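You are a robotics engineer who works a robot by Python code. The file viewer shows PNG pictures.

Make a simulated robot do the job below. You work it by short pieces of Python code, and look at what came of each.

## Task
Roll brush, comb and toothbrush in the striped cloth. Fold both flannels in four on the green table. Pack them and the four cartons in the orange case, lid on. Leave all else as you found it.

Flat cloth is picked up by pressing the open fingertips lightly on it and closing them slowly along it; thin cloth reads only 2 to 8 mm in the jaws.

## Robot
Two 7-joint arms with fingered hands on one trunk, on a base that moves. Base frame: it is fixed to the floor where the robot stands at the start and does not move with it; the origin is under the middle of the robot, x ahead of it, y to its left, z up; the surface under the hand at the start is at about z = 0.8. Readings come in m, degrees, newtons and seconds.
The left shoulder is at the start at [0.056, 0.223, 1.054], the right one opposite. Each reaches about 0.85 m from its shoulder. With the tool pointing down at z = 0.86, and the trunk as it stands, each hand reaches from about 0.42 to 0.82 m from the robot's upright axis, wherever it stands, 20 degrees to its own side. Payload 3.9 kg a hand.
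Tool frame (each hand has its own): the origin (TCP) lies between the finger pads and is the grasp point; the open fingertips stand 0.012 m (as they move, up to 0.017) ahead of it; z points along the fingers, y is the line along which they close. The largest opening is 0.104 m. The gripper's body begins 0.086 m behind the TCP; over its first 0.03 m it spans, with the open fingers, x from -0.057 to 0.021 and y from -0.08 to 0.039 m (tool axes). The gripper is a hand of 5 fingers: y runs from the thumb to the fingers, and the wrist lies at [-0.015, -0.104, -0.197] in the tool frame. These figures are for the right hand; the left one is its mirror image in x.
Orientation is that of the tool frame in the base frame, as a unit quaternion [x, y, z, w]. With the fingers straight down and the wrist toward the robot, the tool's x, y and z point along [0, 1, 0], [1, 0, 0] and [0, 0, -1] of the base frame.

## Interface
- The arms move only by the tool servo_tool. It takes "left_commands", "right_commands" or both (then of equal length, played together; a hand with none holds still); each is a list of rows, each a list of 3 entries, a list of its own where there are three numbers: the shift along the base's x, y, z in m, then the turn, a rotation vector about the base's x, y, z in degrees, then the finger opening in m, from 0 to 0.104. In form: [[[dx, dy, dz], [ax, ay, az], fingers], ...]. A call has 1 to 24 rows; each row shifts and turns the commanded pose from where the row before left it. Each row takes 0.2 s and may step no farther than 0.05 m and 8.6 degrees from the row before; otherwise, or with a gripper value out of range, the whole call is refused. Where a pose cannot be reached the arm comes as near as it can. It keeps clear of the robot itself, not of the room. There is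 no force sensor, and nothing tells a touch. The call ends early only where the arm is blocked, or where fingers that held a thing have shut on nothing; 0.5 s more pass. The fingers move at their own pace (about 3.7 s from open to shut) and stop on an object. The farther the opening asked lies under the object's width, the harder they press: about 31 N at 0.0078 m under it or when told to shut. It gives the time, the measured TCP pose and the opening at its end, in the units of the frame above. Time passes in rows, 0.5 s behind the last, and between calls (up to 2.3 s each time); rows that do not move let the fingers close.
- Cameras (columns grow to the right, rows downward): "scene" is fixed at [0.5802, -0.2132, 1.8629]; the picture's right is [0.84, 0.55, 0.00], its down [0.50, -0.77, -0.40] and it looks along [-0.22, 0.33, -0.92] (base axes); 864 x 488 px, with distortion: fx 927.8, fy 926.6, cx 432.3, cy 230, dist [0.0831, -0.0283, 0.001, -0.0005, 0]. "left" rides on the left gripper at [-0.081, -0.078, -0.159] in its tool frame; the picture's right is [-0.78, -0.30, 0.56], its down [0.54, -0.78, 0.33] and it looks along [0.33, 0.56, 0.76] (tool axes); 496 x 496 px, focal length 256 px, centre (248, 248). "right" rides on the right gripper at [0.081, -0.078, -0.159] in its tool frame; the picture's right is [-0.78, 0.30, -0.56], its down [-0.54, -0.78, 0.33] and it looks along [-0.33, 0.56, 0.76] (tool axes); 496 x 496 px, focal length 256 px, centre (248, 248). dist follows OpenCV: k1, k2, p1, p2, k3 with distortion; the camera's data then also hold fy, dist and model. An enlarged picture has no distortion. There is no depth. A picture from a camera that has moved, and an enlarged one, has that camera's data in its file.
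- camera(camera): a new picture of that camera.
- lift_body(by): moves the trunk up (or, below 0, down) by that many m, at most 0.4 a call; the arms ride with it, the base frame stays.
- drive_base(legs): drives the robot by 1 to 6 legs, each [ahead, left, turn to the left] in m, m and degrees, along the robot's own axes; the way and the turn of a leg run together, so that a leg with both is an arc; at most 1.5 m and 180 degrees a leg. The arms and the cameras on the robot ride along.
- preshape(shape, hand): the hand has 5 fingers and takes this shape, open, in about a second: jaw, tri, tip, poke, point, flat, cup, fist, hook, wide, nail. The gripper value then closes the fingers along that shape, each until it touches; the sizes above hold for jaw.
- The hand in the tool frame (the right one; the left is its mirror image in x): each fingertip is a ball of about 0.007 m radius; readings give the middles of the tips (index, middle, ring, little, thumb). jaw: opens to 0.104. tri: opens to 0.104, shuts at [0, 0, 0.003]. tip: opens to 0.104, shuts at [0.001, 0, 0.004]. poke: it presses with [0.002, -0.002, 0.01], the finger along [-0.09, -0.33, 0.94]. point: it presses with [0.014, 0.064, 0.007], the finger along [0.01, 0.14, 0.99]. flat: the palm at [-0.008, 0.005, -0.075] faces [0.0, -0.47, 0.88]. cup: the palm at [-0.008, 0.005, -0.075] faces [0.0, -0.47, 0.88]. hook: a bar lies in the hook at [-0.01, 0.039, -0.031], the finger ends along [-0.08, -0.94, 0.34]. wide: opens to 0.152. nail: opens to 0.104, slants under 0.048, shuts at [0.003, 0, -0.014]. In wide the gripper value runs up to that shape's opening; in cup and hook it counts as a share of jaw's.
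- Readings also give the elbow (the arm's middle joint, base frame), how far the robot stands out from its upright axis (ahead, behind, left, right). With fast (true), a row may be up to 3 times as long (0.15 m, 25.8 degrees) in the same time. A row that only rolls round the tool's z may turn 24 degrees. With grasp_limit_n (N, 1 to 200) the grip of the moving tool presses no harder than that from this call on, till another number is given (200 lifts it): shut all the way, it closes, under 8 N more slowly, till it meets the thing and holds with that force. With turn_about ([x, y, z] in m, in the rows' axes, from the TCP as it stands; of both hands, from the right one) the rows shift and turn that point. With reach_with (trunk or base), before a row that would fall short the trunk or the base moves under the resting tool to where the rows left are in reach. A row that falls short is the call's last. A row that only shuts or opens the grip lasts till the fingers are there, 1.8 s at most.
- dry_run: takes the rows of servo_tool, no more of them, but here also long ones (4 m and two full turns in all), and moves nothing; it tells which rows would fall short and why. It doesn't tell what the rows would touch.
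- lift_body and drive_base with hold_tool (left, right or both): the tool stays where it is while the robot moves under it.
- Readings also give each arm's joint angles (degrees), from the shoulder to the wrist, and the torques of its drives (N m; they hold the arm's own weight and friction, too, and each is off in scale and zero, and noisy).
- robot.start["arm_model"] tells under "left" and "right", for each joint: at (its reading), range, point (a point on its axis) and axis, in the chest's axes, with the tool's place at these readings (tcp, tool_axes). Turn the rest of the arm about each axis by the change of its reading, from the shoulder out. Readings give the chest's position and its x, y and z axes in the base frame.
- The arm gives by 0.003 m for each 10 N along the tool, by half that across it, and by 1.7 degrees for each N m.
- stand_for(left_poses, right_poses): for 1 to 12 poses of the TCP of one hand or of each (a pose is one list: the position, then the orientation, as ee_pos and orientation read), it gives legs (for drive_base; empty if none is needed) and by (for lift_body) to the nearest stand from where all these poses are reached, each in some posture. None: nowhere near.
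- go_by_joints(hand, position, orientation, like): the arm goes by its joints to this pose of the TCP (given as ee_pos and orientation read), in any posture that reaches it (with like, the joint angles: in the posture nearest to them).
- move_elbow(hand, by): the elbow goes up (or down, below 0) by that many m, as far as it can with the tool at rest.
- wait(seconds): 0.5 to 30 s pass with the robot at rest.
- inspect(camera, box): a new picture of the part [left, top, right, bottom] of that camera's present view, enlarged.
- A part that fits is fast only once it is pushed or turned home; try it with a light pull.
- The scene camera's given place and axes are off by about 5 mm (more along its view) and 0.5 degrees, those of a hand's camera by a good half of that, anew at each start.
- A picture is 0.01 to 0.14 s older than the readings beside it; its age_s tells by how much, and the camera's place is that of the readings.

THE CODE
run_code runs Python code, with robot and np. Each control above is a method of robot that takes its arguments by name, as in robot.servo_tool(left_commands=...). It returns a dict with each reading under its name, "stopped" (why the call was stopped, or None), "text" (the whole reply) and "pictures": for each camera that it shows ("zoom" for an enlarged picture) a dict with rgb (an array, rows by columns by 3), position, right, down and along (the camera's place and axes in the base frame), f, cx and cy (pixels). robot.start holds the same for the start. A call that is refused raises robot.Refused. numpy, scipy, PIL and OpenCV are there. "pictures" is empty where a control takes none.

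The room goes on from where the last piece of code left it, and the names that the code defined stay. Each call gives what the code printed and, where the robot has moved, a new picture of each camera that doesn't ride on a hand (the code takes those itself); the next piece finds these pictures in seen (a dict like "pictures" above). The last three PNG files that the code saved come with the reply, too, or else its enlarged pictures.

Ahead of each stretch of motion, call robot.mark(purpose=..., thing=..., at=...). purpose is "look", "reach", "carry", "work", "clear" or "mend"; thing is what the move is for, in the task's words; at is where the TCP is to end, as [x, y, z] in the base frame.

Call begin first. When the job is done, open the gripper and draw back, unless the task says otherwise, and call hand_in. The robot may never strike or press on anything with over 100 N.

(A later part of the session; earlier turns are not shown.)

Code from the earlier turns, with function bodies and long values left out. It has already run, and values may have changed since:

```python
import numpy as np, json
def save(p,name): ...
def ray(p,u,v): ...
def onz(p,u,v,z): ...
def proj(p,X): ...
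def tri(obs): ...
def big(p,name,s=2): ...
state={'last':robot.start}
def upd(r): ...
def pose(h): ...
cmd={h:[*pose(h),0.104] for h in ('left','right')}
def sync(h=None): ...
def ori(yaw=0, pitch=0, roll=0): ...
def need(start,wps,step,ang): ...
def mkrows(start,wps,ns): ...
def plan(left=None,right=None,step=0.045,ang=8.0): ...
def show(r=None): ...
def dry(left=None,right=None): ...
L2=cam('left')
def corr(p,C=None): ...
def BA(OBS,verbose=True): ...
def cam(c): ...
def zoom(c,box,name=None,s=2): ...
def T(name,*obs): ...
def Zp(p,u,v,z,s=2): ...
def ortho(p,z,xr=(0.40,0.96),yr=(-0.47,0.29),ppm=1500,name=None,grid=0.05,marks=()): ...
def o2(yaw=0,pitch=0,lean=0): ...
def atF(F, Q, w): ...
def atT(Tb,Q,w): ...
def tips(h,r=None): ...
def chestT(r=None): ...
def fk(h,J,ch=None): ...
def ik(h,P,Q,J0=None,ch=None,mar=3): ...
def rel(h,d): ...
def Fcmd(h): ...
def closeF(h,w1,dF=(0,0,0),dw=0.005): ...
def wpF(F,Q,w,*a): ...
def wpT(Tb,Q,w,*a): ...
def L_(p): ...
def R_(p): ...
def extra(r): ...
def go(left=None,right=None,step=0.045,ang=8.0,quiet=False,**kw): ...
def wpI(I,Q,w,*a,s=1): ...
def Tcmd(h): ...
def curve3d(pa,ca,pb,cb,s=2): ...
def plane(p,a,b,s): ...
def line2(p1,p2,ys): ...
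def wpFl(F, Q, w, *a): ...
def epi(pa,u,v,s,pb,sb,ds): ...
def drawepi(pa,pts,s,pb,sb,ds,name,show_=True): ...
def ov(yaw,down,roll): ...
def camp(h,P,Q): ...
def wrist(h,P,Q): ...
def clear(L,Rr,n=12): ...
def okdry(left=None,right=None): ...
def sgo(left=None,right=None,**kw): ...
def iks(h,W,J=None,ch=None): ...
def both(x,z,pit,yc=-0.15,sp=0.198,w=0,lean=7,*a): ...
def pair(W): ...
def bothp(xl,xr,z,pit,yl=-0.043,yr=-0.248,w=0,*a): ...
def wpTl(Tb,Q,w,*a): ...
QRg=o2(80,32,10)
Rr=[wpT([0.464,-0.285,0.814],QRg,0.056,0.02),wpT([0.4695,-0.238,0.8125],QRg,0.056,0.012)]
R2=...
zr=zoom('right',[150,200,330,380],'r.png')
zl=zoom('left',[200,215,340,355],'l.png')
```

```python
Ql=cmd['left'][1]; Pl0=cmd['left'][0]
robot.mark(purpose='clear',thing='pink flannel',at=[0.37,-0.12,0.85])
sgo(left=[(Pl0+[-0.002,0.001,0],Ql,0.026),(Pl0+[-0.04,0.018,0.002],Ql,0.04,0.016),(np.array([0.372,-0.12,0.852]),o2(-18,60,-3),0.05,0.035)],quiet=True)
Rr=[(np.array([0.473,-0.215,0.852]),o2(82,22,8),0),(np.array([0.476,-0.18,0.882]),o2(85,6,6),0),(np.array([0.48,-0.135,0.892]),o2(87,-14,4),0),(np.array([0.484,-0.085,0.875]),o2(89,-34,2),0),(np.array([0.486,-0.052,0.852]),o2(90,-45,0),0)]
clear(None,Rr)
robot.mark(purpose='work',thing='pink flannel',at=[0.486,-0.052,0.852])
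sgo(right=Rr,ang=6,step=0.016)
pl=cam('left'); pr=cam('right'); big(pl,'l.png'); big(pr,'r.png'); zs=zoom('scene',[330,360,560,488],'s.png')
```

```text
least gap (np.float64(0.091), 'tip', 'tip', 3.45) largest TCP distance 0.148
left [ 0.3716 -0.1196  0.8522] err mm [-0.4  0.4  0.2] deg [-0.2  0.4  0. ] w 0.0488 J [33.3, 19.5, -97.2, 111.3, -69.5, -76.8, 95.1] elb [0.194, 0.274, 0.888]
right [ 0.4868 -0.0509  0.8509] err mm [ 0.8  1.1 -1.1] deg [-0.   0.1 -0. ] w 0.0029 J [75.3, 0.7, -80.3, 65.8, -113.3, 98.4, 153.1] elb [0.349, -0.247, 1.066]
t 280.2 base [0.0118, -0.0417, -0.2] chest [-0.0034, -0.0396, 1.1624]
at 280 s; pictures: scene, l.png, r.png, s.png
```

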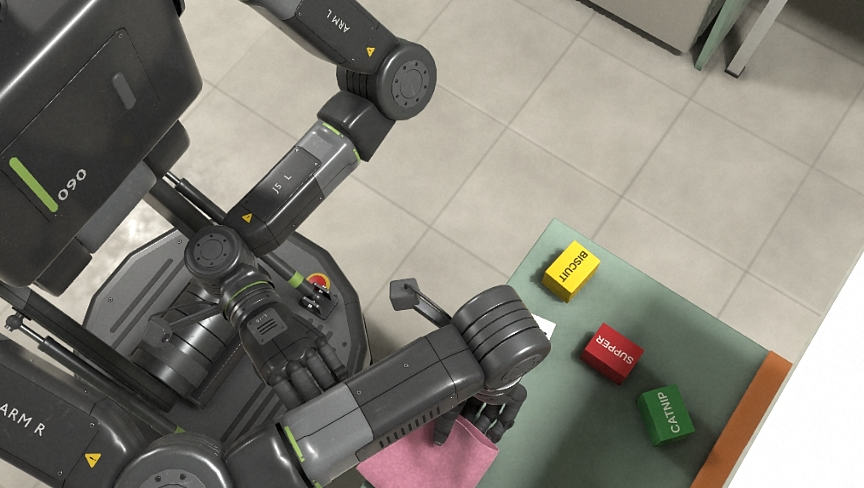

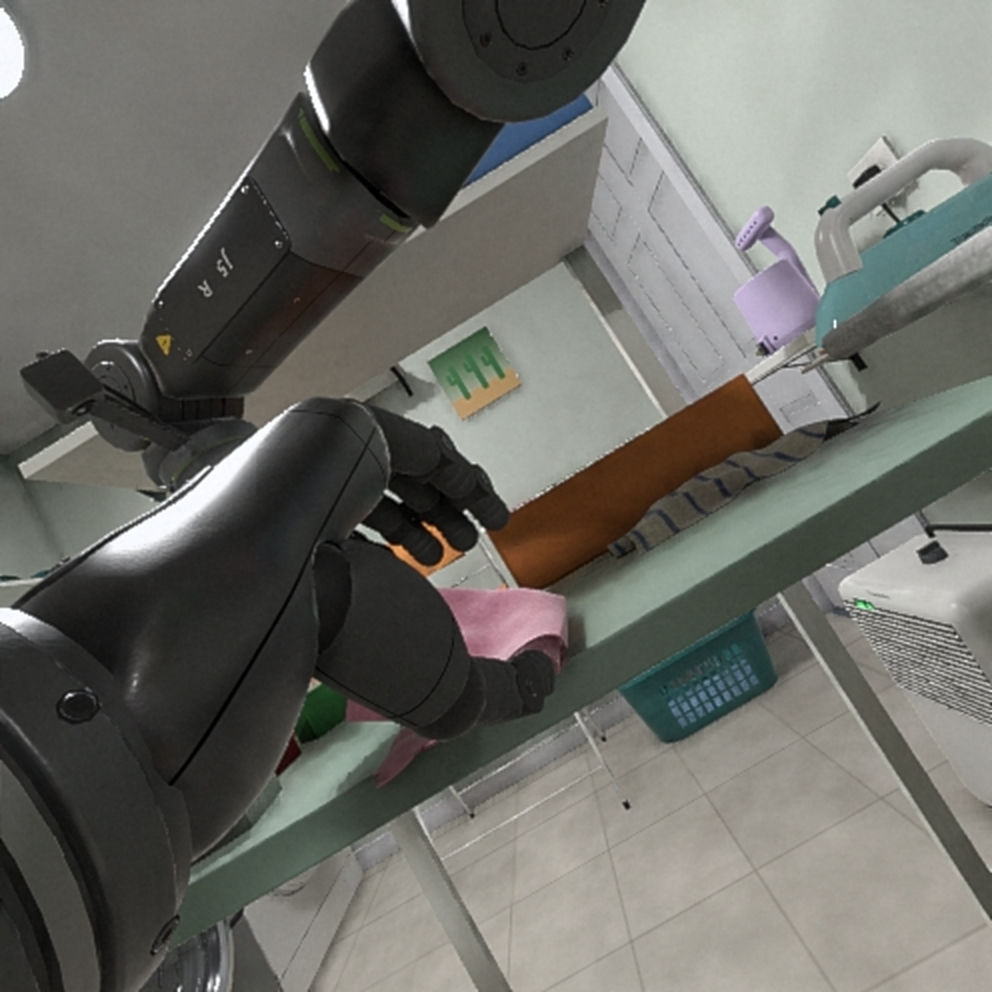

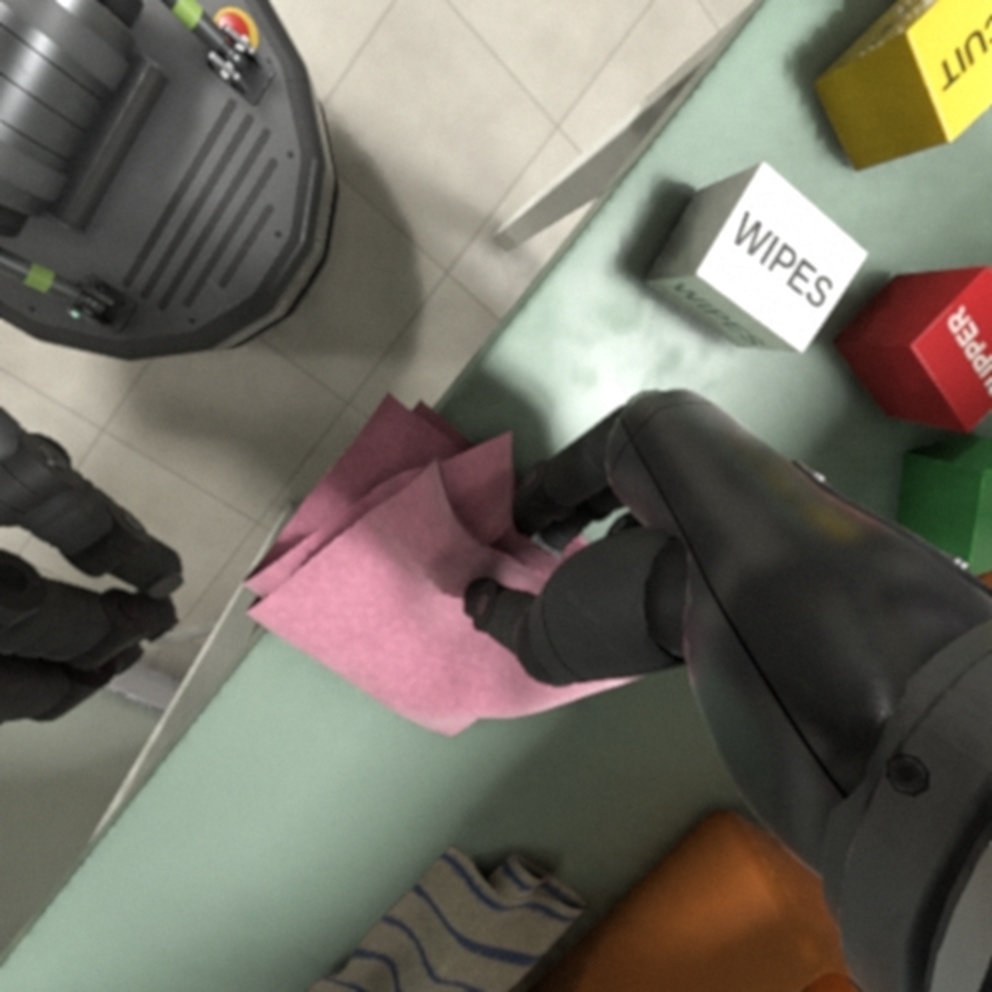

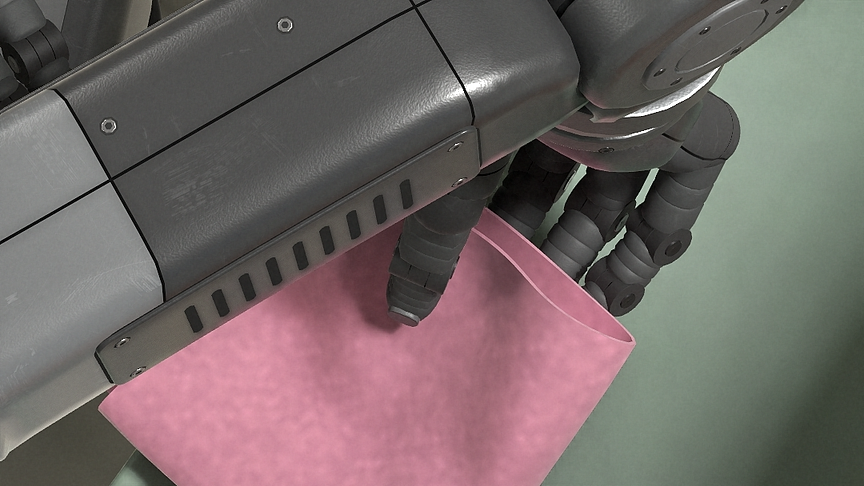

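```python
print('lower corners',Zp(pr,390,395,0.797),Zp(pr,420,402,0.803))
print('flap far corner',Zp(zs,634,343,0.85,1),'flap edge',Zp(zs,487,208,0.865,1),Zp(zs,470,228,0.868,1))
print('flap near corners',Zp(pr,440,462,0.855),Zp(pr,511,432,0.855))
print('fold',Zp(pr,248,612,0.81),Zp(pr,450,737,0.81),Zp(zs,99,408,0.81,1))
ortho(pr,0.81,(0.38,0.60),(-0.20,0.06),3000,'o.png',0.02)
print(np.round(tips('right'),4))
```

```text
lower corners [ 0.4232 -0.0209  0.797 ] [ 0.4342 -0.0153  0.803 ]
flap far corner [ 0.5478 -0.0323  0.85  ] flap edge [ 0.4932 -0.0256  0.865 ] [ 0.4925 -0.0336  0.868 ]
flap near corners [ 0.4447 -0.0223  0.855 ] [ 0.4579 -0.0005  0.855 ]
fold [ 0.4258 -0.1321  0.81  ] [ 0.5437 -0.1457  0.81  ] [ 0.4244 -0.1279  0.81  ]
[[ 0.4814 -0.048   0.8432]
 [ 0.4978 -0.0477  0.8425]
 [ 0.5149 -0.0486  0.8489]
 [ 0.5301 -0.0386  0.8558]
 [ 0.4855 -0.0563  0.8534]]
at 280 s; pictures: o.png
```

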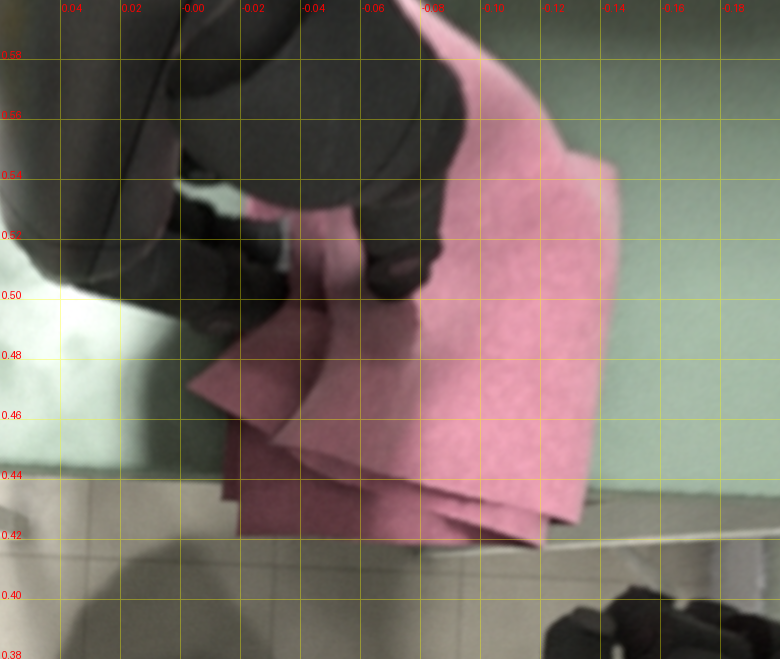

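```python
Qe=o2(90,-48,0)
sgo(right=[(np.array([0.482,-0.050,0.8265]),Qe,0,0.009)],quiet=True)
t=tips('right'); print(np.round(t,4)); F0=(t[0]+t[1])/2; F0[0]=0.482
robot.mark(purpose='clear',thing='pink flannel',at=[0.485,-0.02,0.89])
Rr=[wpF(F0,Qe,0.014),wpF(F0+[0,0.002,0],Qe,0.028),wpF(F0+[0,0.022,-0.001],Qe,0.034,0.007),wpF(F0+[0,0.045,0.0],Qe,0.036,0.009),wpF(F0+[0,0.052,0.03],o2(88,-40,0),0.036,0.015),(np.array([0.475,-0.035,0.895]),o2(78,-22,0),0.04,0.025)]
sgo(right=Rr)
pl=cam('left'); pr=cam('right'); big(pr,'r.png'); zs=zoom('scene',[330,360,560,488],'s.png')
ortho(pr,0.81,(0.38,0.60),(-0.20,0.06),3000,'o.png',0.02)
```

```text
[[ 0.4765 -0.0468  0.8176]
 [ 0.4929 -0.0466  0.8168]
 [ 0.51   -0.0472  0.8233]
 [ 0.5253 -0.037   0.8296]
 [ 0.4806 -0.0546  0.8282]]
left [ 0.3717 -0.1196  0.8521] err mm [-0.3  0.4  0.1] deg [-0.1  0.3  0. ] w 0.0488 J [33.3, 19.5, -97.2, 111.2, -69.5, -76.7, 95.3] elb [0.194, 0.274, 0.889]
right [ 0.4756 -0.0342  0.8932] err mm [ 0.6  0.8 -1.8] deg [-0.1  0.4  0. ] w 0.0407 J [78.0, 14.7, -77.2, 83.6, -102.0, 82.5, 168.4] elb [0.347, -0.327, 1.084]
t 285.9 base [0.0118, -0.0417, -0.2] chest [-0.0035, -0.0397, 1.1632]
at 286 s; pictures: scene, r.png, s.png, o.png
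```

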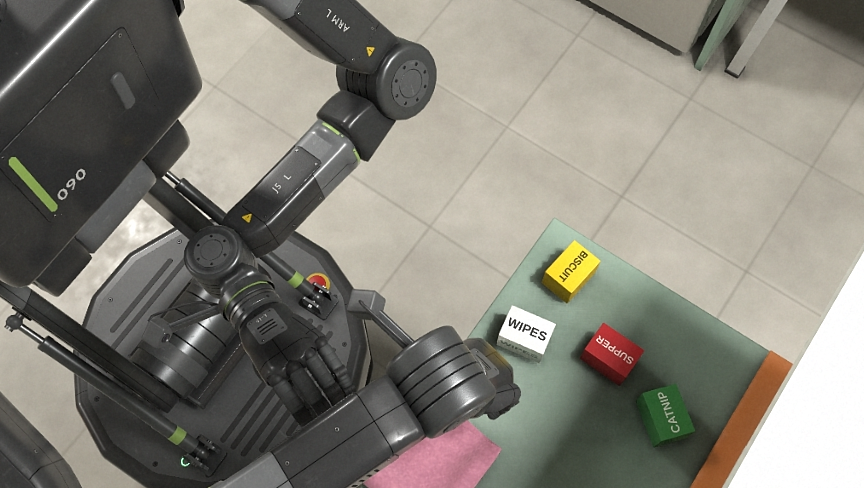

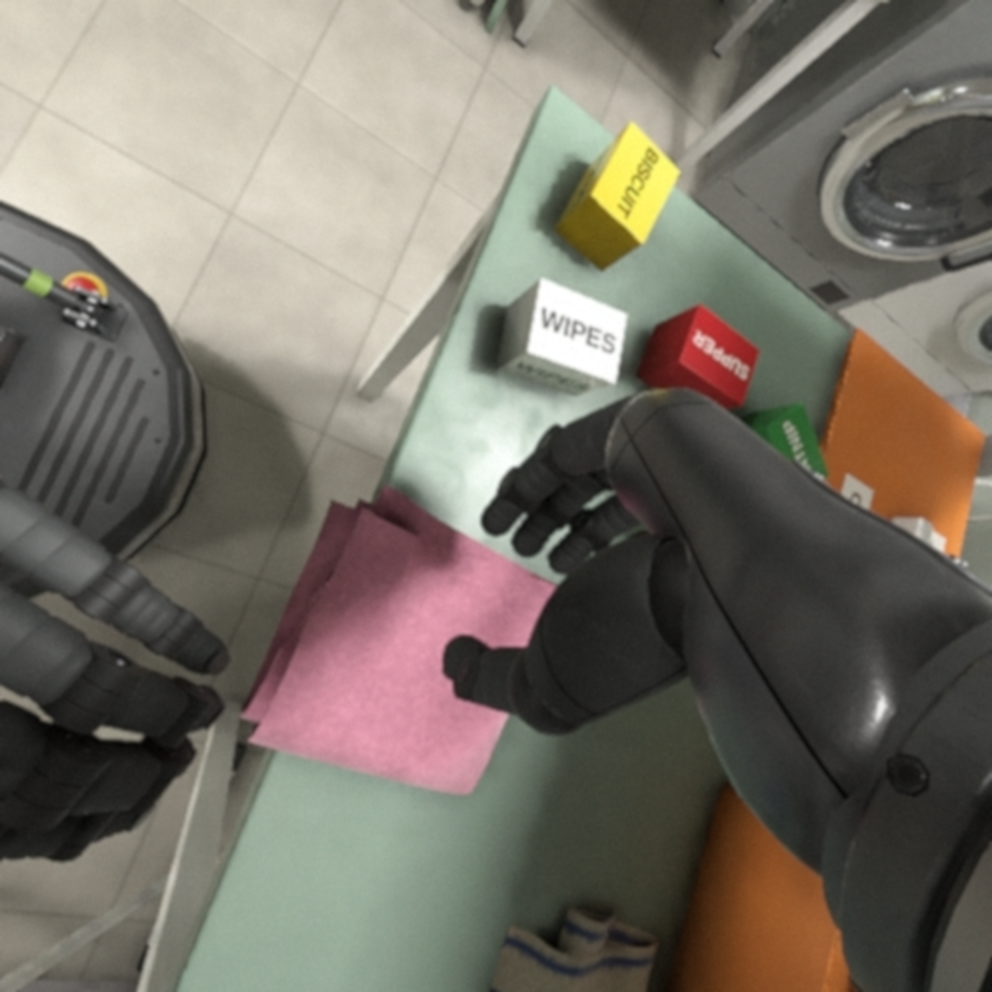

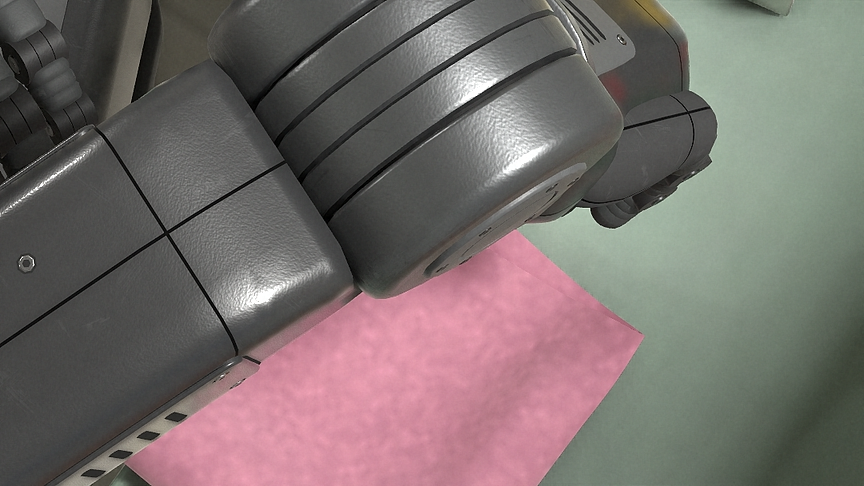

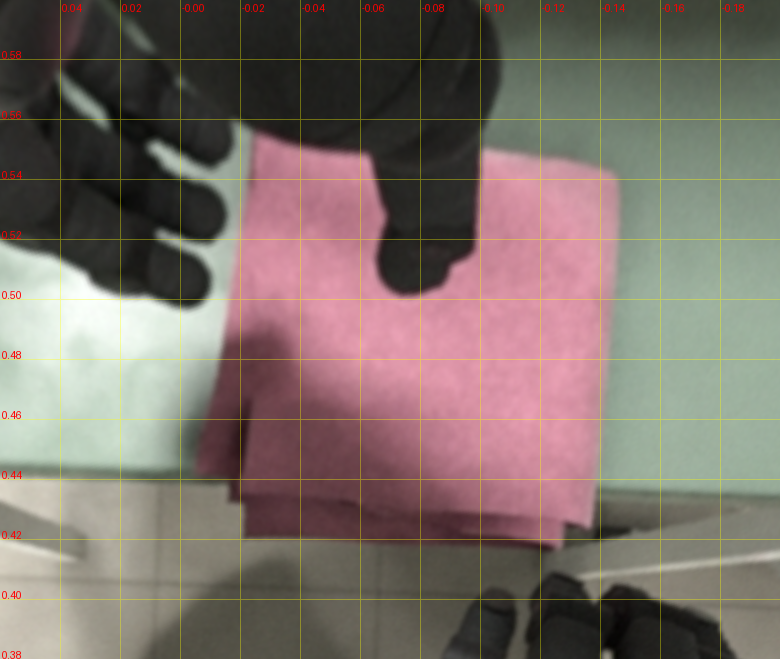

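```python
QLc=o2(-24,56,0)
L=[wpT([0.385,-0.085,0.79],o2(-20,58,-2),0.056),wpT([0.408,-0.075,0.773],QLc,0.06,0.02),wpT([0.4305,-0.081,0.776],QLc,0.06,0.012)]
Rr=[(np.array([0.50,-0.06,0.99]),o2(50,-2,15),0.05),(np.array([0.52,-0.085,1.07]),o2(20,8,40),0.05),(np.array([0.53,-0.10,1.12]),o2(-5,10,58),0.05)]
clear(L,Rr)
robot.mark(purpose='reach',thing='pink flannel',at=[0.45,-0.087,0.82])
sgo(left=L,right=Rr)
L2=[wpT([0.4315,-0.0815,0.794],QLc,0.05,0.009),wpT([0.432,-0.082,0.8085],QLc,0.04,0.008),wpT([0.4455,-0.087,0.8095],QLc,0.03,0.007),wpT([0.4465,-0.0875,0.81],QLc,0.016,0.008)]
L2.append((L2[-1][0]-QLc.apply([0,0.002,0]),QLc,0.0,0.01,2))
sgo(left=L2,grasp_limit_n=15)
print(np.round(tips('left'),4))
zl=zoom('left',[180,200,360,380],'l.png'); zs=zoom('scene',[330,360,560,488],'s.png')
```

```text
least gap (np.float64(0.093), 'lit', 'tip', 0.18) largest TCP distance 0.323
right hand would fall short: row 2, 3, 4, 5 (row 2: joint 6, 7 at its end (1 is at the shoulder); short by 0.022 m and 10.0 degrees; another posture of the arm reaches the last pose; with reach_with the robot looks for a place from which the rows are in reach)
left fingertips at the last pose, as now bent (base frame): [[0.463, -0.103, 0.833], [0.47, -0.087, 0.832], [0.475, -0.072, 0.835], [0.472, -0.054, 0.843], [0.432, -0.082, 0.779]]
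right fingertips at the last pose, as now bent (base frame): [[0.557, -0.095, 1.127], [0.558, -0.105, 1.113], [0.56, -0.117, 1.1], [0.561, -0.135, 1.095], [0.504, -0.095, 1.113]]
Traceback (most recent call last):
  File "code133", line 6, in <module>
    sgo(left=L,right=Rr)
    ~~~^^^^^^^^^^^^^^^^^
  File "code113", line 9, in sgo
    if not okdry(left,right): raise RuntimeError('dry run says no')
                              ^^^^^^^^^^^^^^^^^^^^^^^^^^^^^^^^^^^^^
RuntimeError: dry run says no
at 286 s; pictures: scene
```

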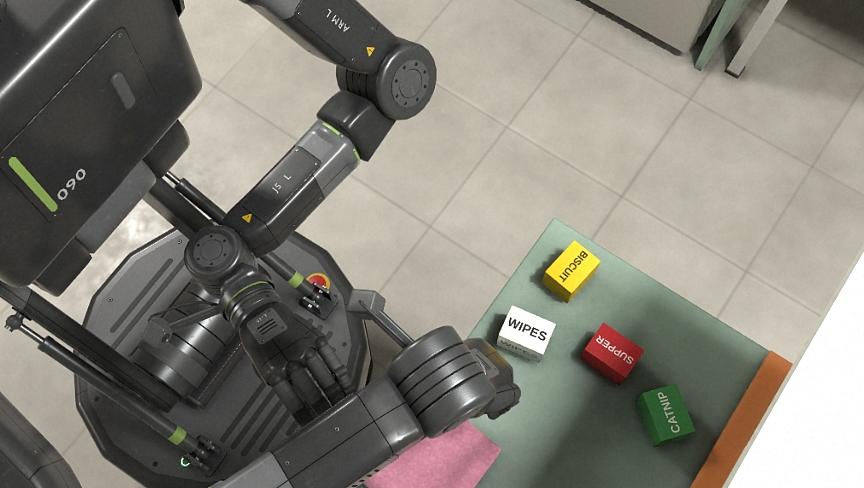

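```python
cands={
'a':[(np.array([0.49,-0.07,0.96]),o2(80,10,5),0.05),(np.array([0.51,-0.10,1.03]),o2(60,25,25),0.05),(np.array([0.53,-0.11,1.10]),o2(10,5,70),0.05)],
'b':[(np.array([0.49,-0.07,0.96]),o2(80,15,5),0.05),(np.array([0.51,-0.11,1.03]),o2(75,45,5),0.05),(np.array([0.53,-0.12,1.10]),o2(65,55,15),0.05)],
'c':[(np.array([0.49,-0.08,0.96]),o2(80,15,5),0.05),(np.array([0.51,-0.13,1.03]),o2(60,35,5),0.05),(np.array([0.53,-0.14,1.10]),o2(25,50,15),0.05)]}
for k,v in cands.items():
    print(k,okdry(None,v)); iks('right',v)
```

```text
a True
right [ 0.49 -0.07  0.96] [ 67.  32. -57.  92. -85.  69. 151.] 0.0 0.0 elb [ 0.3  -0.42  1.05] wr [ 0.5  -0.21  1.13]
right [ 0.51 -0.1   1.03] [ 62.  37. -45.  89. -71.  63. 158.] 0.0 0.0 elb [ 0.27 -0.45  1.03] wr [ 0.51 -0.29  1.14]
right [ 0.53 -0.11  1.1 ] [ 106.   54. -110.  103.   -3.   13.  169.] 0.0 0.0 elb [ 0.24 -0.52  1.2 ] wr [ 0.46 -0.32  1.14]
b True
right [ 0.49 -0.07  0.96] [ 64.  33. -54.  93. -83.  66. 148.] 0.0 0.0 elb [ 0.29 -0.43  1.03] wr [ 0.5  -0.22  1.12]
right [ 0.51 -0.11  1.03] [ 47.  36. -31.  94. -65.  58. 129.] 0.0 0.0 elb [ 0.24 -0.45  0.98] wr [ 0.49 -0.32  1.09]
right [ 0.53 -0.12  1.1 ] [ 49.  34. -26.  90. -59.  56. 133.] 0.0 0.0 elb [ 0.25 -0.44  0.98] wr [ 0.5  -0.34  1.12]
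c True
right [ 0.49 -0.08  0.96] [ 63.  34. -54.  93. -82.  67. 147.] 0.0 0.0 elb [ 0.28 -0.43  1.03] wr [ 0.5  -0.23  1.12]
right [ 0.51 -0.13  1.03] [ 52.  47. -41. 107. -83.  45. 156.] 0.0 0.0 elb [ 0.22 -0.5   1.02] wr [ 0.44 -0.32  1.13]
right [ 0.53 -0.14  1.1 ] [  97.   62. -100.  124.   -9.  -25.  109.] 0.0 0.0 elb [ 0.21 -0.54  1.17] wr [ 0.37 -0.29  1.14]
at 286 s; pictures: scene
```

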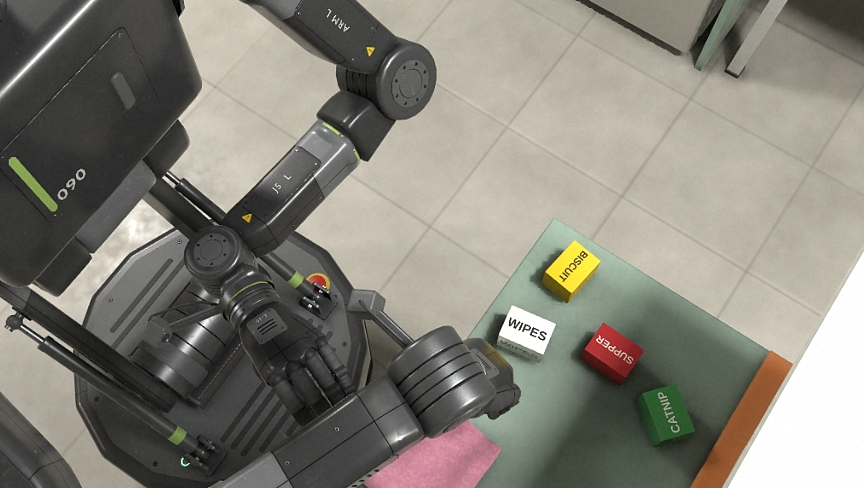

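```python
Rr=cands['c'][:2]+[(np.array([0.54,-0.13,1.14]),o2(22,52,15),0.05)]
clear(L,Rr)
robot.mark(purpose='reach',thing='pink flannel',at=[0.45,-0.087,0.82])
sgo(left=L,right=Rr)
L2=[wpT([0.4315,-0.0815,0.794],QLc,0.05,0.009),wpT([0.432,-0.082,0.8085],QLc,0.04,0.008),wpT([0.4455,-0.087,0.8095],QLc,0.03,0.007),wpT([0.4465,-0.0875,0.81],QLc,0.016,0.008)]
L2.append((L2[-1][0]-QLc.apply([0,0.002,0]),QLc,0.0,0.01,2))
zl0=zoom('left',[180,200,360,380],'l0.png')
sgo(left=L2,grasp_limit_n=15)
print(np.round(tips('left'),4))
zl=zoom('left',[180,200,360,380],'l.png'); zs=zoom('scene',[330,360,560,488],'s.png')
```

```text
least gap (np.float64(0.088), 'lit', 'tip', 0.36) largest TCP distance 0.347
left [ 0.4458 -0.0882  0.8084] err mm [-1.3  0.2  0. ] deg [-0.4 -0.   0.2] w 0.0583 J [40.0, 25.2, -95.3, 102.4, -64.3, -64.3, 106.6] elb [0.219, 0.304, 0.917]
right [ 0.54   -0.1298  1.1385] err mm [ 0.   0.2 -1.5] deg [0.4 0.2 0.2] w 0.0505 J [36.7, -3.1, 3.5, 123.7, -143.2, 74.2, 172.6] elb [0.234, -0.247, 0.901]
t 289.6 base [0.0118, -0.0417, -0.2] chest [-0.0038, -0.0396, 1.1625]
left [ 0.4495 -0.09    0.8225] err mm [-1.4 -0.6  0. ] deg [-0.3 -0.1  0.3] w 0.0015 J [41.1, 25.3, -94.8, 104.1, -62.3, -64.3, 104.6] elb [0.223, 0.305, 0.922]
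right [ 0.54   -0.1295  1.1389] err mm [ 0.   0.5 -1.1] deg [0.3 0.1 0.3] w 0.0505 J [36.5, -3.0, 3.4, 123.6, -143.1, 74.0, 172.4] elb [0.233, -0.247, 0.902]
t 294.5 base [0.0118, -0.0417, -0.2] chest [-0.004, -0.0398, 1.1637]
[[ 0.4549 -0.099   0.8301]
 [ 0.4592 -0.0823  0.8219]
 [ 0.4603 -0.0649  0.8231]
 [ 0.4594 -0.0473  0.8314]
 [ 0.4474 -0.092   0.8157]]
at 295 s; pictures: scene, l0.png, l.png, s.png
```

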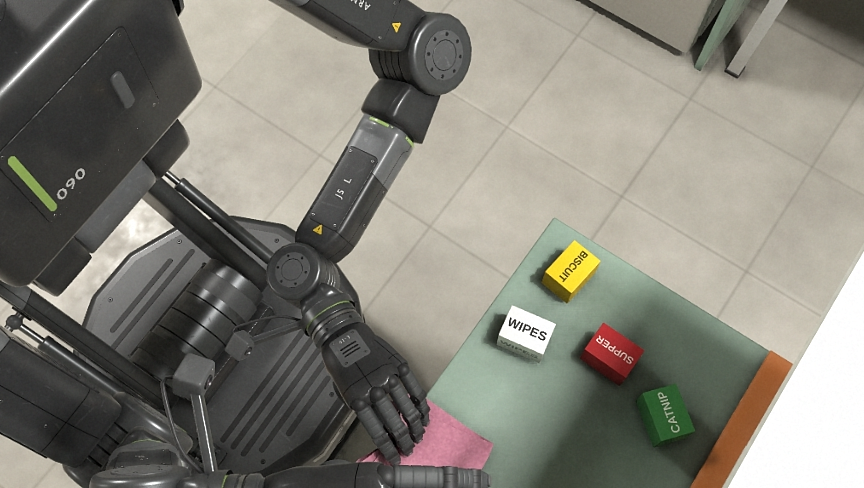

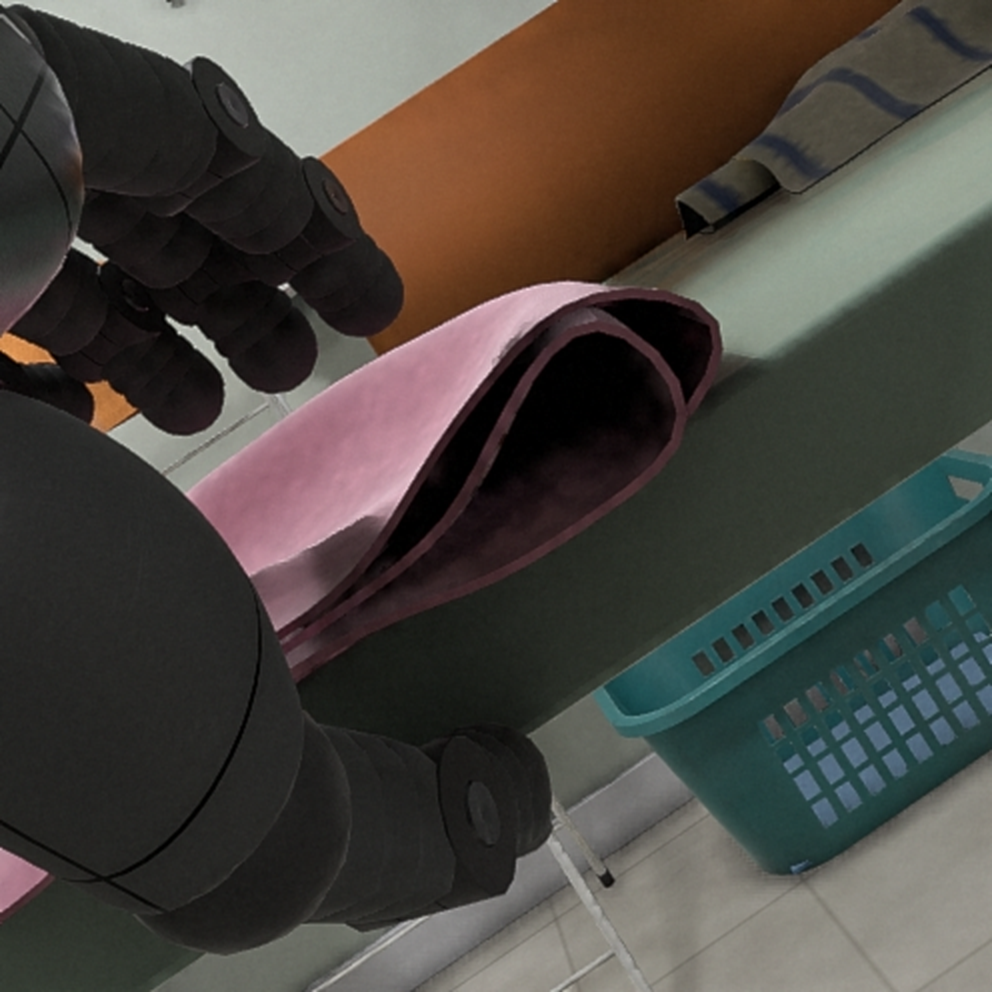

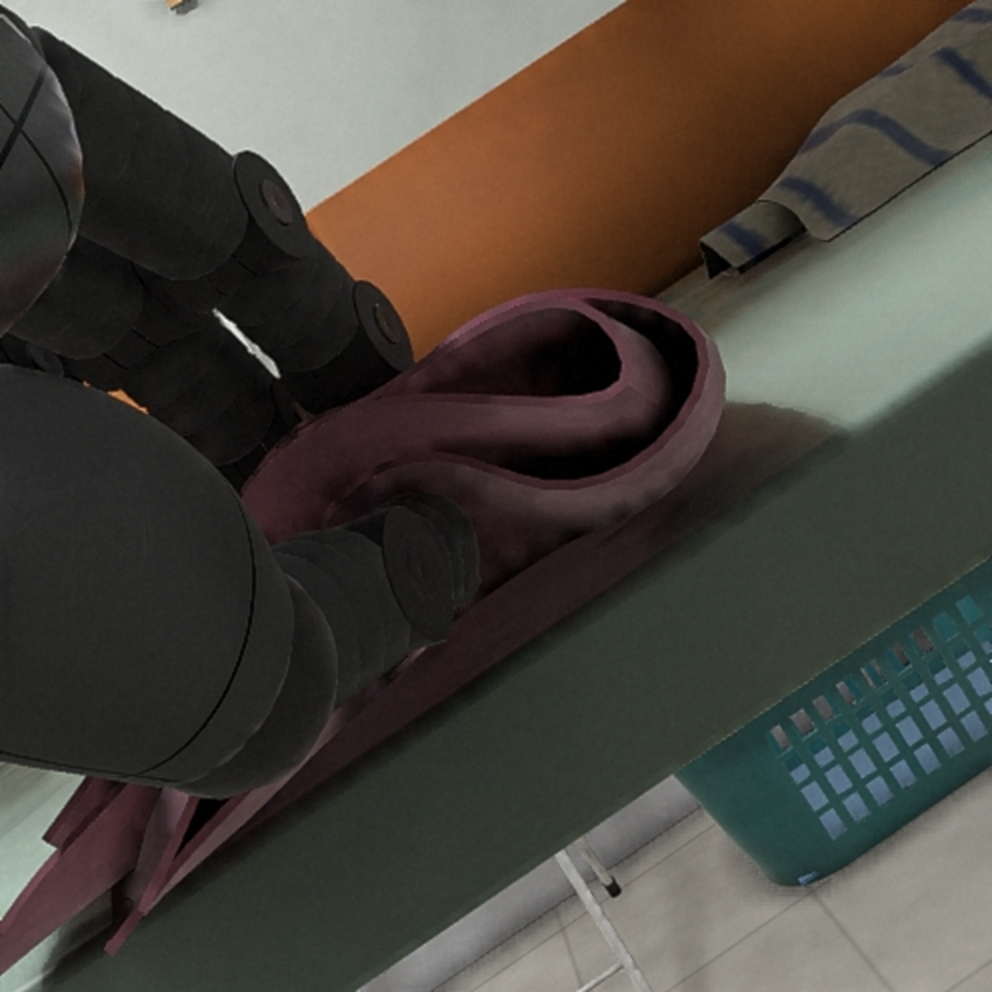

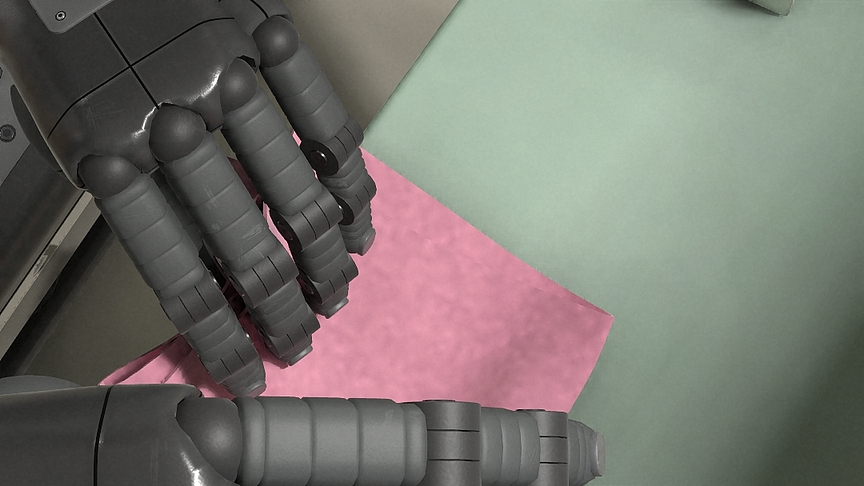

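```python
J0=np.array(state['last']['right_joint angles'])
def sweep(h,J0,J1,n=11):
    s=1 if h=='right' else -1
    for f in np.linspace(0,1,n):
        p,q,pts=fk(h,J0+(J1-J0)*f)
        print('%.1f'%f,'tcp',np.round(p,2),'fing',np.round(p+q.apply([0,0.04,0.01]),2),'cam',np.round(camp(h,p,q),2),'wr',np.round(pts[5],2),'elb',np.round(pts[3],2))
Pt=np.array([0.52,-0.115,1.10]); Qt=o2(-5,10,58)
J1,e,a,pts=ik('right',Pt,Qt,np.array([100,52,-105,115,10,-25,125.])); print(np.round(J1),e,a)
sweep('right',J0,J1)
print('left cam',camp('left',*pose('left')[:2]),'left wrist',wrist('left',*pose('left')[:2]))
```

```text
[ 112.   57. -111.  119.   34.  -21.  129.] 1.1233620019027879e-06 0.0010105948946238304
0.0 tcp [ 0.54 -0.13  1.14] fing [ 0.57 -0.12  1.17] cam [ 0.35 -0.17  1.19] wr [ 0.37 -0.27  1.17] elb [ 0.23 -0.25  0.9 ]
0.1 tcp [ 0.48 -0.04  1.21] fing [ 0.5  -0.02  1.25] cam [ 0.31 -0.14  1.21] wr [ 0.36 -0.23  1.21] elb [ 0.27 -0.28  0.93]
0.2 tcp [0.41 0.02 1.25] fing [0.41 0.05 1.28] cam [ 0.28 -0.13  1.23] wr [ 0.36 -0.2   1.24] elb [ 0.29 -0.31  0.96]
0.3 tcp [0.34 0.05 1.25] fing [0.33 0.08 1.28] cam [ 0.25 -0.12  1.23] wr [ 0.35 -0.17  1.25] elb [ 0.31 -0.34  1.  ]
0.4 tcp [0.29 0.07 1.25] fing [0.28 0.09 1.28] cam [ 0.24 -0.12  1.24] wr [ 0.34 -0.15  1.25] elb [ 0.32 -0.37  1.04]
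0.5 tcp [0.28 0.07 1.24] fing [0.27 0.1  1.27] cam [ 0.24 -0.12  1.24] wr [ 0.35 -0.14  1.24] elb [ 0.32 -0.4   1.08]
0.6 tcp [0.29 0.07 1.23] fing [0.29 0.1  1.26] cam [ 0.25 -0.12  1.25] wr [ 0.35 -0.15  1.22] elb [ 0.32 -0.43  1.12]
0.7 tcp [0.34 0.06 1.22] fing [0.35 0.09 1.24] cam [ 0.28 -0.12  1.26] wr [ 0.36 -0.16  1.21] elb [ 0.3  -0.46  1.15]
0.8 tcp [0.4  0.03 1.19] fing [0.43 0.05 1.21] cam [ 0.32 -0.13  1.26] wr [ 0.37 -0.19  1.2 ] elb [ 0.28 -0.48  1.18]
0.9 tcp [ 0.47 -0.03  1.15] fing [ 0.51 -0.01  1.16] cam [ 0.36 -0.16  1.25] wr [ 0.38 -0.23  1.18] elb [ 0.25 -0.51  1.2 ]
1.0 tcp [ 0.52 -0.11  1.1 ] fing [ 0.56 -0.11  1.1 ] cam [ 0.41 -0.2   1.24] wr [ 0.39 -0.28  1.17] elb [ 0.22 -0.53  1.22]
left cam [ 0.2563 -0.0935  0.8465] left wrist [0.2527 0.0129 0.8457]
at 295 s; pictures: none, as the robot has not moved
```

```python
def dev(h,J0,J1,n=15):
    ps=[fk(h,J0+(J1-J0)*f) for f in np.linspace(0,1,n)]
    a,b=ps[0][0],ps[-1][0]; d=b-a; out=0
    for p,q,pts in ps:
        t=np.clip((p-a)@d/max(d@d,1e-9),0,1); out=max(out,np.linalg.norm(p-a-t*d))
    return out,max(p[0][0] for p in ps),min(p[0][2] for p in ps),min(p[2][3][2] for p in ps[3:])
res=[]
for Pt in ([0.50,-0.08,1.12],[0.46,-0.03,1.14],[0.50,-0.10,1.05]):
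    for o in ((10,5,70),(20,5,70),(25,20,50),(35,5,70)):
        for seed in ([100,52,-105,115,10,10,125.],[80,55,-85,110,-20,20,140.],[110,50,-125,110,40,20,110.]):
            J1,e,a,pts=ik('right',np.array(Pt),o2(*o),np.array(seed))
            if e<0.001 and J1[6]<155: res.append((dev('right',J0,J1),Pt,o,np.round(J1),np.round(pts[3],2)))
for x in sorted(res,key=lambda x:x[0][0])[:14]: print(np.round(x[0],2),*x[1:])
```

```text
[0.24 0.54 1.05 0.96] [0.5, -0.1, 1.05] (35, 5, 70) [ 102.   44. -117.   84.   10.   46.  149.] [ 0.28 -0.48  1.19]
[0.24 0.54 1.14 0.97] [0.46, -0.03, 1.14] (20, 5, 70) [ 119.   46. -119.  111.   24.   11.  150.] [ 0.26 -0.49  1.26]
[0.26 0.54 1.14 0.98] [0.46, -0.03, 1.14] (25, 20, 50) [ 126.   44. -123.  115.   19.    3.  138.] [ 0.25 -0.48  1.29]
[0.26 0.54 1.14 0.97] [0.46, -0.03, 1.14] (10, 5, 70) [ 113.   50. -111.  119.   32.   -6.  143.] [ 0.25 -0.5   1.23]
[0.26 0.54 1.11 0.98] [0.46, -0.03, 1.14] (35, 5, 70) [ 126.   35. -134.   97.   36.   38.  140.] [ 0.28 -0.44  1.3 ]
[0.26 0.54 1.12 0.97] [0.5, -0.08, 1.12] (20, 5, 70) [ 115.   48. -121.  102.   17.   22.  154.] [ 0.25 -0.5   1.24]
[0.26 0.54 1.05 0.96] [0.5, -0.1, 1.05] (20, 5, 70) [ 103.   51. -117.  100.   16.   24.  145.] [ 0.25 -0.51  1.19]
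[0.26 0.54 1.14 0.97] [0.46, -0.03, 1.14] (10, 5, 70) [ 110.   50. -106.  119.   46.   -8.  126.] [ 0.25 -0.5   1.22]
[0.27 0.54 1.05 0.96] [0.5, -0.1, 1.05] (25, 20, 50) [ 108.   52. -118.  106.    8.   14.  131.] [ 0.24 -0.51  1.21]
[0.27 0.54 1.12 0.98] [0.5, -0.08, 1.12] (25, 20, 50) [ 122.   48. -124.  106.   11.   14.  140.] [ 0.24 -0.5   1.27]
[0.28 0.54 1.05 0.96] [0.5, -0.1, 1.05] (10, 5, 70) [  99.   56. -111.  109.   21.    8.  139.] [ 0.23 -0.52  1.18]
[0.28 0.54 1.14 0.98] [0.46, -0.03, 1.14] (20, 5, 70) [ 125.   43. -128.  111.   49.   15.  129.] [ 0.25 -0.48  1.29]
[0.28 0.54 1.14 0.98] [0.46, -0.03, 1.14] (25, 20, 50) [ 128.   43. -125.  115.   43.    4.  114.] [ 0.24 -0.48  1.3 ]
[0.28 0.54 1.12 0.97] [0.5, -0.08, 1.12] (10, 5, 70) [ 116.   52. -119.  111.   25.    7.  147.] [ 0.24 -0.51  1.24]
at 295 s; pictures: none, as the robot has not moved
```

```python
robot.mark(purpose='clear',thing='pink flannel',at=[0.52,-0.10,1.09])
Rr=[(np.array([0.52,-0.10,1.09]),o2(72,50,12),0.05)]
clear(None,Rr); iks('right',Rr)
r=sgo(right=Rr)
r=upd(robot.move_elbow(hand='right',by=0.24)); show(r); print(extra(r))
```

```text
least gap (np.float64(0.212), 'lit', 'tip', 1.0) largest TCP distance 0.327
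right [ 0.52 -0.1   1.09] [  48.   -3.   13.   89. -100.   98.  140.] 0.0 0.0 elb [ 0.28 -0.25  0.94] wr [ 0.51 -0.32  1.13]
left [ 0.4497 -0.0903  0.8224] err mm [-1.2 -0.9 -0.1] deg [-0.3 -0.1  0.3] w 0.0008 J [41.1, 25.4, -94.7, 104.3, -62.2, -64.4, 104.5] elb [0.223, 0.305, 0.922]
right [ 0.5208 -0.0995  1.0891] err mm [ 0.8  0.5 -0.9] deg [ 0.1 -0.   0.3] w 0.0505 J [46.4, 12.2, -3.4, 89.2, -84.9, 82.3, 140.6] elb [0.271, -0.331, 0.943]
t 296.4 base [0.0118, -0.0417, -0.2] chest [-0.0035, -0.0402, 1.163]
left [ 0.4501 -0.0904  0.8224] err mm [-0.8 -1.  -0.1] deg [-0.1  0.   0.3] w 0.0008 J [41.2, 25.4, -94.6, 104.5, -62.0, -64.3, 104.3] elb [0.224, 0.306, 0.921]
right [ 0.5208 -0.1005  1.0888] err mm [ 0.8 -0.5 -1.2] deg [0.3 0.  0.2] w 0.0505 J [98.6, 48.5, -103.9, 89.4, 11.3, 42.1, 86.1] elb [0.266, -0.496, 1.18]
t 299.1 base [0.0118, -0.0417, -0.2] chest [-0.0033, -0.0406, 1.1621]
[]
at 299 s; pictures: scene
```

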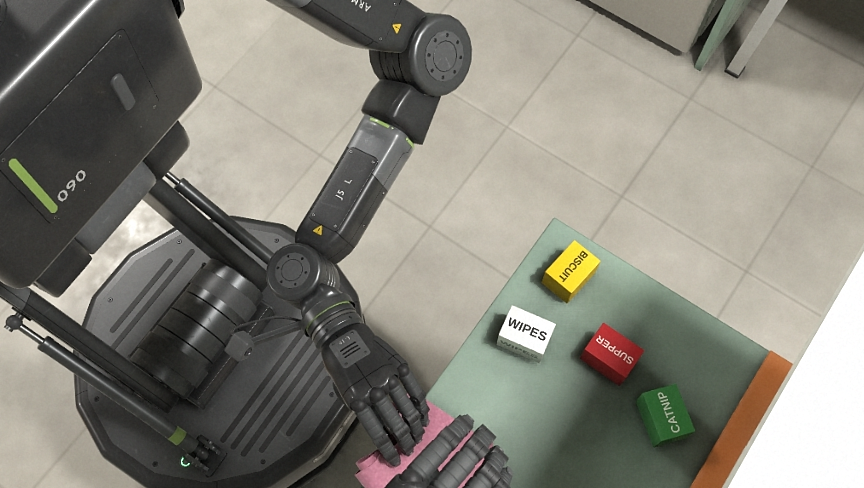

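```python
Qc=o2(-24,50,0)
L=[(np.array([0.462,-0.091,0.86]),o2(-24,54,0),0,0.012),(np.array([0.487,-0.10,0.922]),Qc,0,0.018),(np.array([0.495,-0.25,0.928]),Qc,0,0.025),(np.array([0.505,-0.372,0.922]),Qc,0,0.025)]
L3=[(np.array([0.495,-0.376,0.89]),Qc,0,0.012),(np.array([0.465,-0.377,0.852]),o2(-24,54,0),0,0.012),(np.array([0.436,-0.377,0.824]),QLc,0,0.01)]
clear(L+L3,None); iks('left',L+L3); print(okdry(L+L3))
robot.mark(purpose='carry',thing='pink flannel',at=[0.436,-0.377,0.824])
sgo(left=L)
pl=cam('left'); big(pl,'l.png')
```

```text
least gap (np.float64(0.081), 'palm', 'wrist', 4.0) largest TCP distance 0.393
left [ 0.462 -0.091  0.86 ] [ 46.  27. -92. 110. -52. -64.  97.] 0.0 0.0 elb [0.24 0.31 0.94] wr [0.27 0.01 0.89]
left [ 0.487 -0.1    0.922] [ 55.  26. -89. 116. -33. -66.  87.] 0.0 0.0 elb [0.28 0.3  0.97] wr [0.29 0.   0.97]
left [ 0.495 -0.25   0.928] [ 56.  -1. -88.  93. -32. -69.  85.] 0.0 0.0 elb [0.3  0.16 0.97] wr [ 0.3  -0.15  0.97]
left [ 0.505 -0.372  0.922] [ 59. -20. -90.  66. -32. -60.  92.] 9.0 3.1 elb [0.28 0.05 0.99] wr [ 0.32 -0.25  0.97]
left [ 0.495 -0.376  0.89 ] [ 54. -20. -90.  64. -38. -57.  93.] 12.0 4.0 elb [0.27 0.05 0.97] wr [ 0.31 -0.25  0.94]
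left [ 0.465 -0.377  0.852] [ 44. -20. -90.  62. -53. -57.  99.] 13.3 4.4 elb [0.23 0.05 0.94] wr [ 0.28 -0.25  0.89]
left [ 0.436 -0.377  0.824] [ 37. -20. -90.  60. -63. -57. 102.] 14.3 4.7 elb [0.21 0.05 0.91] wr [ 0.25 -0.24  0.85]
Traceback (most recent call last):
  File "code139", line 4, in <module>
    clear(L+L3,None); iks('left',L+L3); print(okdry(L+L3))
                                              ~~~~~^^^^^^
  File "code113", line 4, in okdry
    r=robot.dry_run(**{h+'_commands':v[0] for h,v in pl.items()})
Refused: the rows must be a list of 1 to 24 entries
at 299 s; pictures: none, as the robot has not moved
```

```python
def okdry(left=None,right=None,verbose=True):
    st=lambda W:[tuple(w[:3]) for w in W] if W else None
    pl=plan(st(left),st(right),step=10,ang=170)
    r=robot.dry_run(**{h+'_commands':v[0] for h,v in pl.items()})
    ok='every row is in reach' in r['text']
    if not ok and verbose: print(r['text'].split('\n')[0])
    return ok
def mk(y,yaw):
    Qc=o2(yaw,50,0)
    return [(np.array([0.462,-0.091,0.86]),o2(-24,54,0),0,0.012),(np.array([0.487,-0.10,0.922]),o2(-24,50,0),0,0.018),(np.array([0.495,-0.25,0.928]),o2((yaw-24)/2,50,0),0,0.025),(np.array([0.505,y+0.003,0.922]),Qc,0,0.025)],[(np.array([0.495,y,0.89]),Qc,0,0.012),(np.array([0.465,y,0.852]),o2(yaw,54,0),0,0.012),(np.array([0.436,y,0.824]),o2(yaw,56,0),0,0.01),(np.array([0.39,y+0.02,0.83]),o2(yaw,56,0),0.04)]
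for y,yaw in [(-0.377,-24),(-0.37,-27),(-0.362,-27),(-0.35,-27)]:
    a,b=mk(y,yaw); print(y,yaw,okdry(a+b))
```

```text
left hand would fall short: row 4, 5, 6, 7, 8 (row 4: the arm would meet the robot's body; short by 0.026 m and 0.0 degrees; no clear posture reaches the last pose from here; it does with the base -0.071 m ahead and -0.071 to the left; it does with the tool turned by [-8.0, 3.0, -12.0] degrees about the base axes; with reach_with the robot looks for a place from which the rows are in reach)
-0.377 -24 False
left hand would fall short: row 4, 5, 6, 7, 8 (row 4: the arm would meet the robot's body; short by 0.009 m and 0.0 degrees; no clear posture reaches the last pose from here; it does with the base -0.071 m ahead and -0.071 to the left; it does with the tool turned by [-7.0, 4.0, -12.0] degrees about the base axes; with reach_with the robot looks for a place from which the rows are in reach)
-0.37 -27 False
left hand would fall short: row 5, 6, 7, 8 (row 5: the arm would meet the robot's body; short by 0.011 m and 0.0 degrees; no clear posture reaches the last pose from here; it does with the base -0.071 m ahead and -0.071 to the left; it does with the tool turned by [-10.0, -7.0, -9.0] degrees about the base axes; with reach_with the robot looks for a place from which the rows are in reach)
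-0.362 -27 False
left hand would fall short: row 6, 7, 8 (row 6: the arm would meet the robot's body; short by 0.021 m and 2.0 degrees; the last pose is in reach with the trunk moved by -0.05 m; with reach_with the robot looks for a place from which the rows are in reach)
-0.35 -27 False
at 299 s; pictures: scene
```

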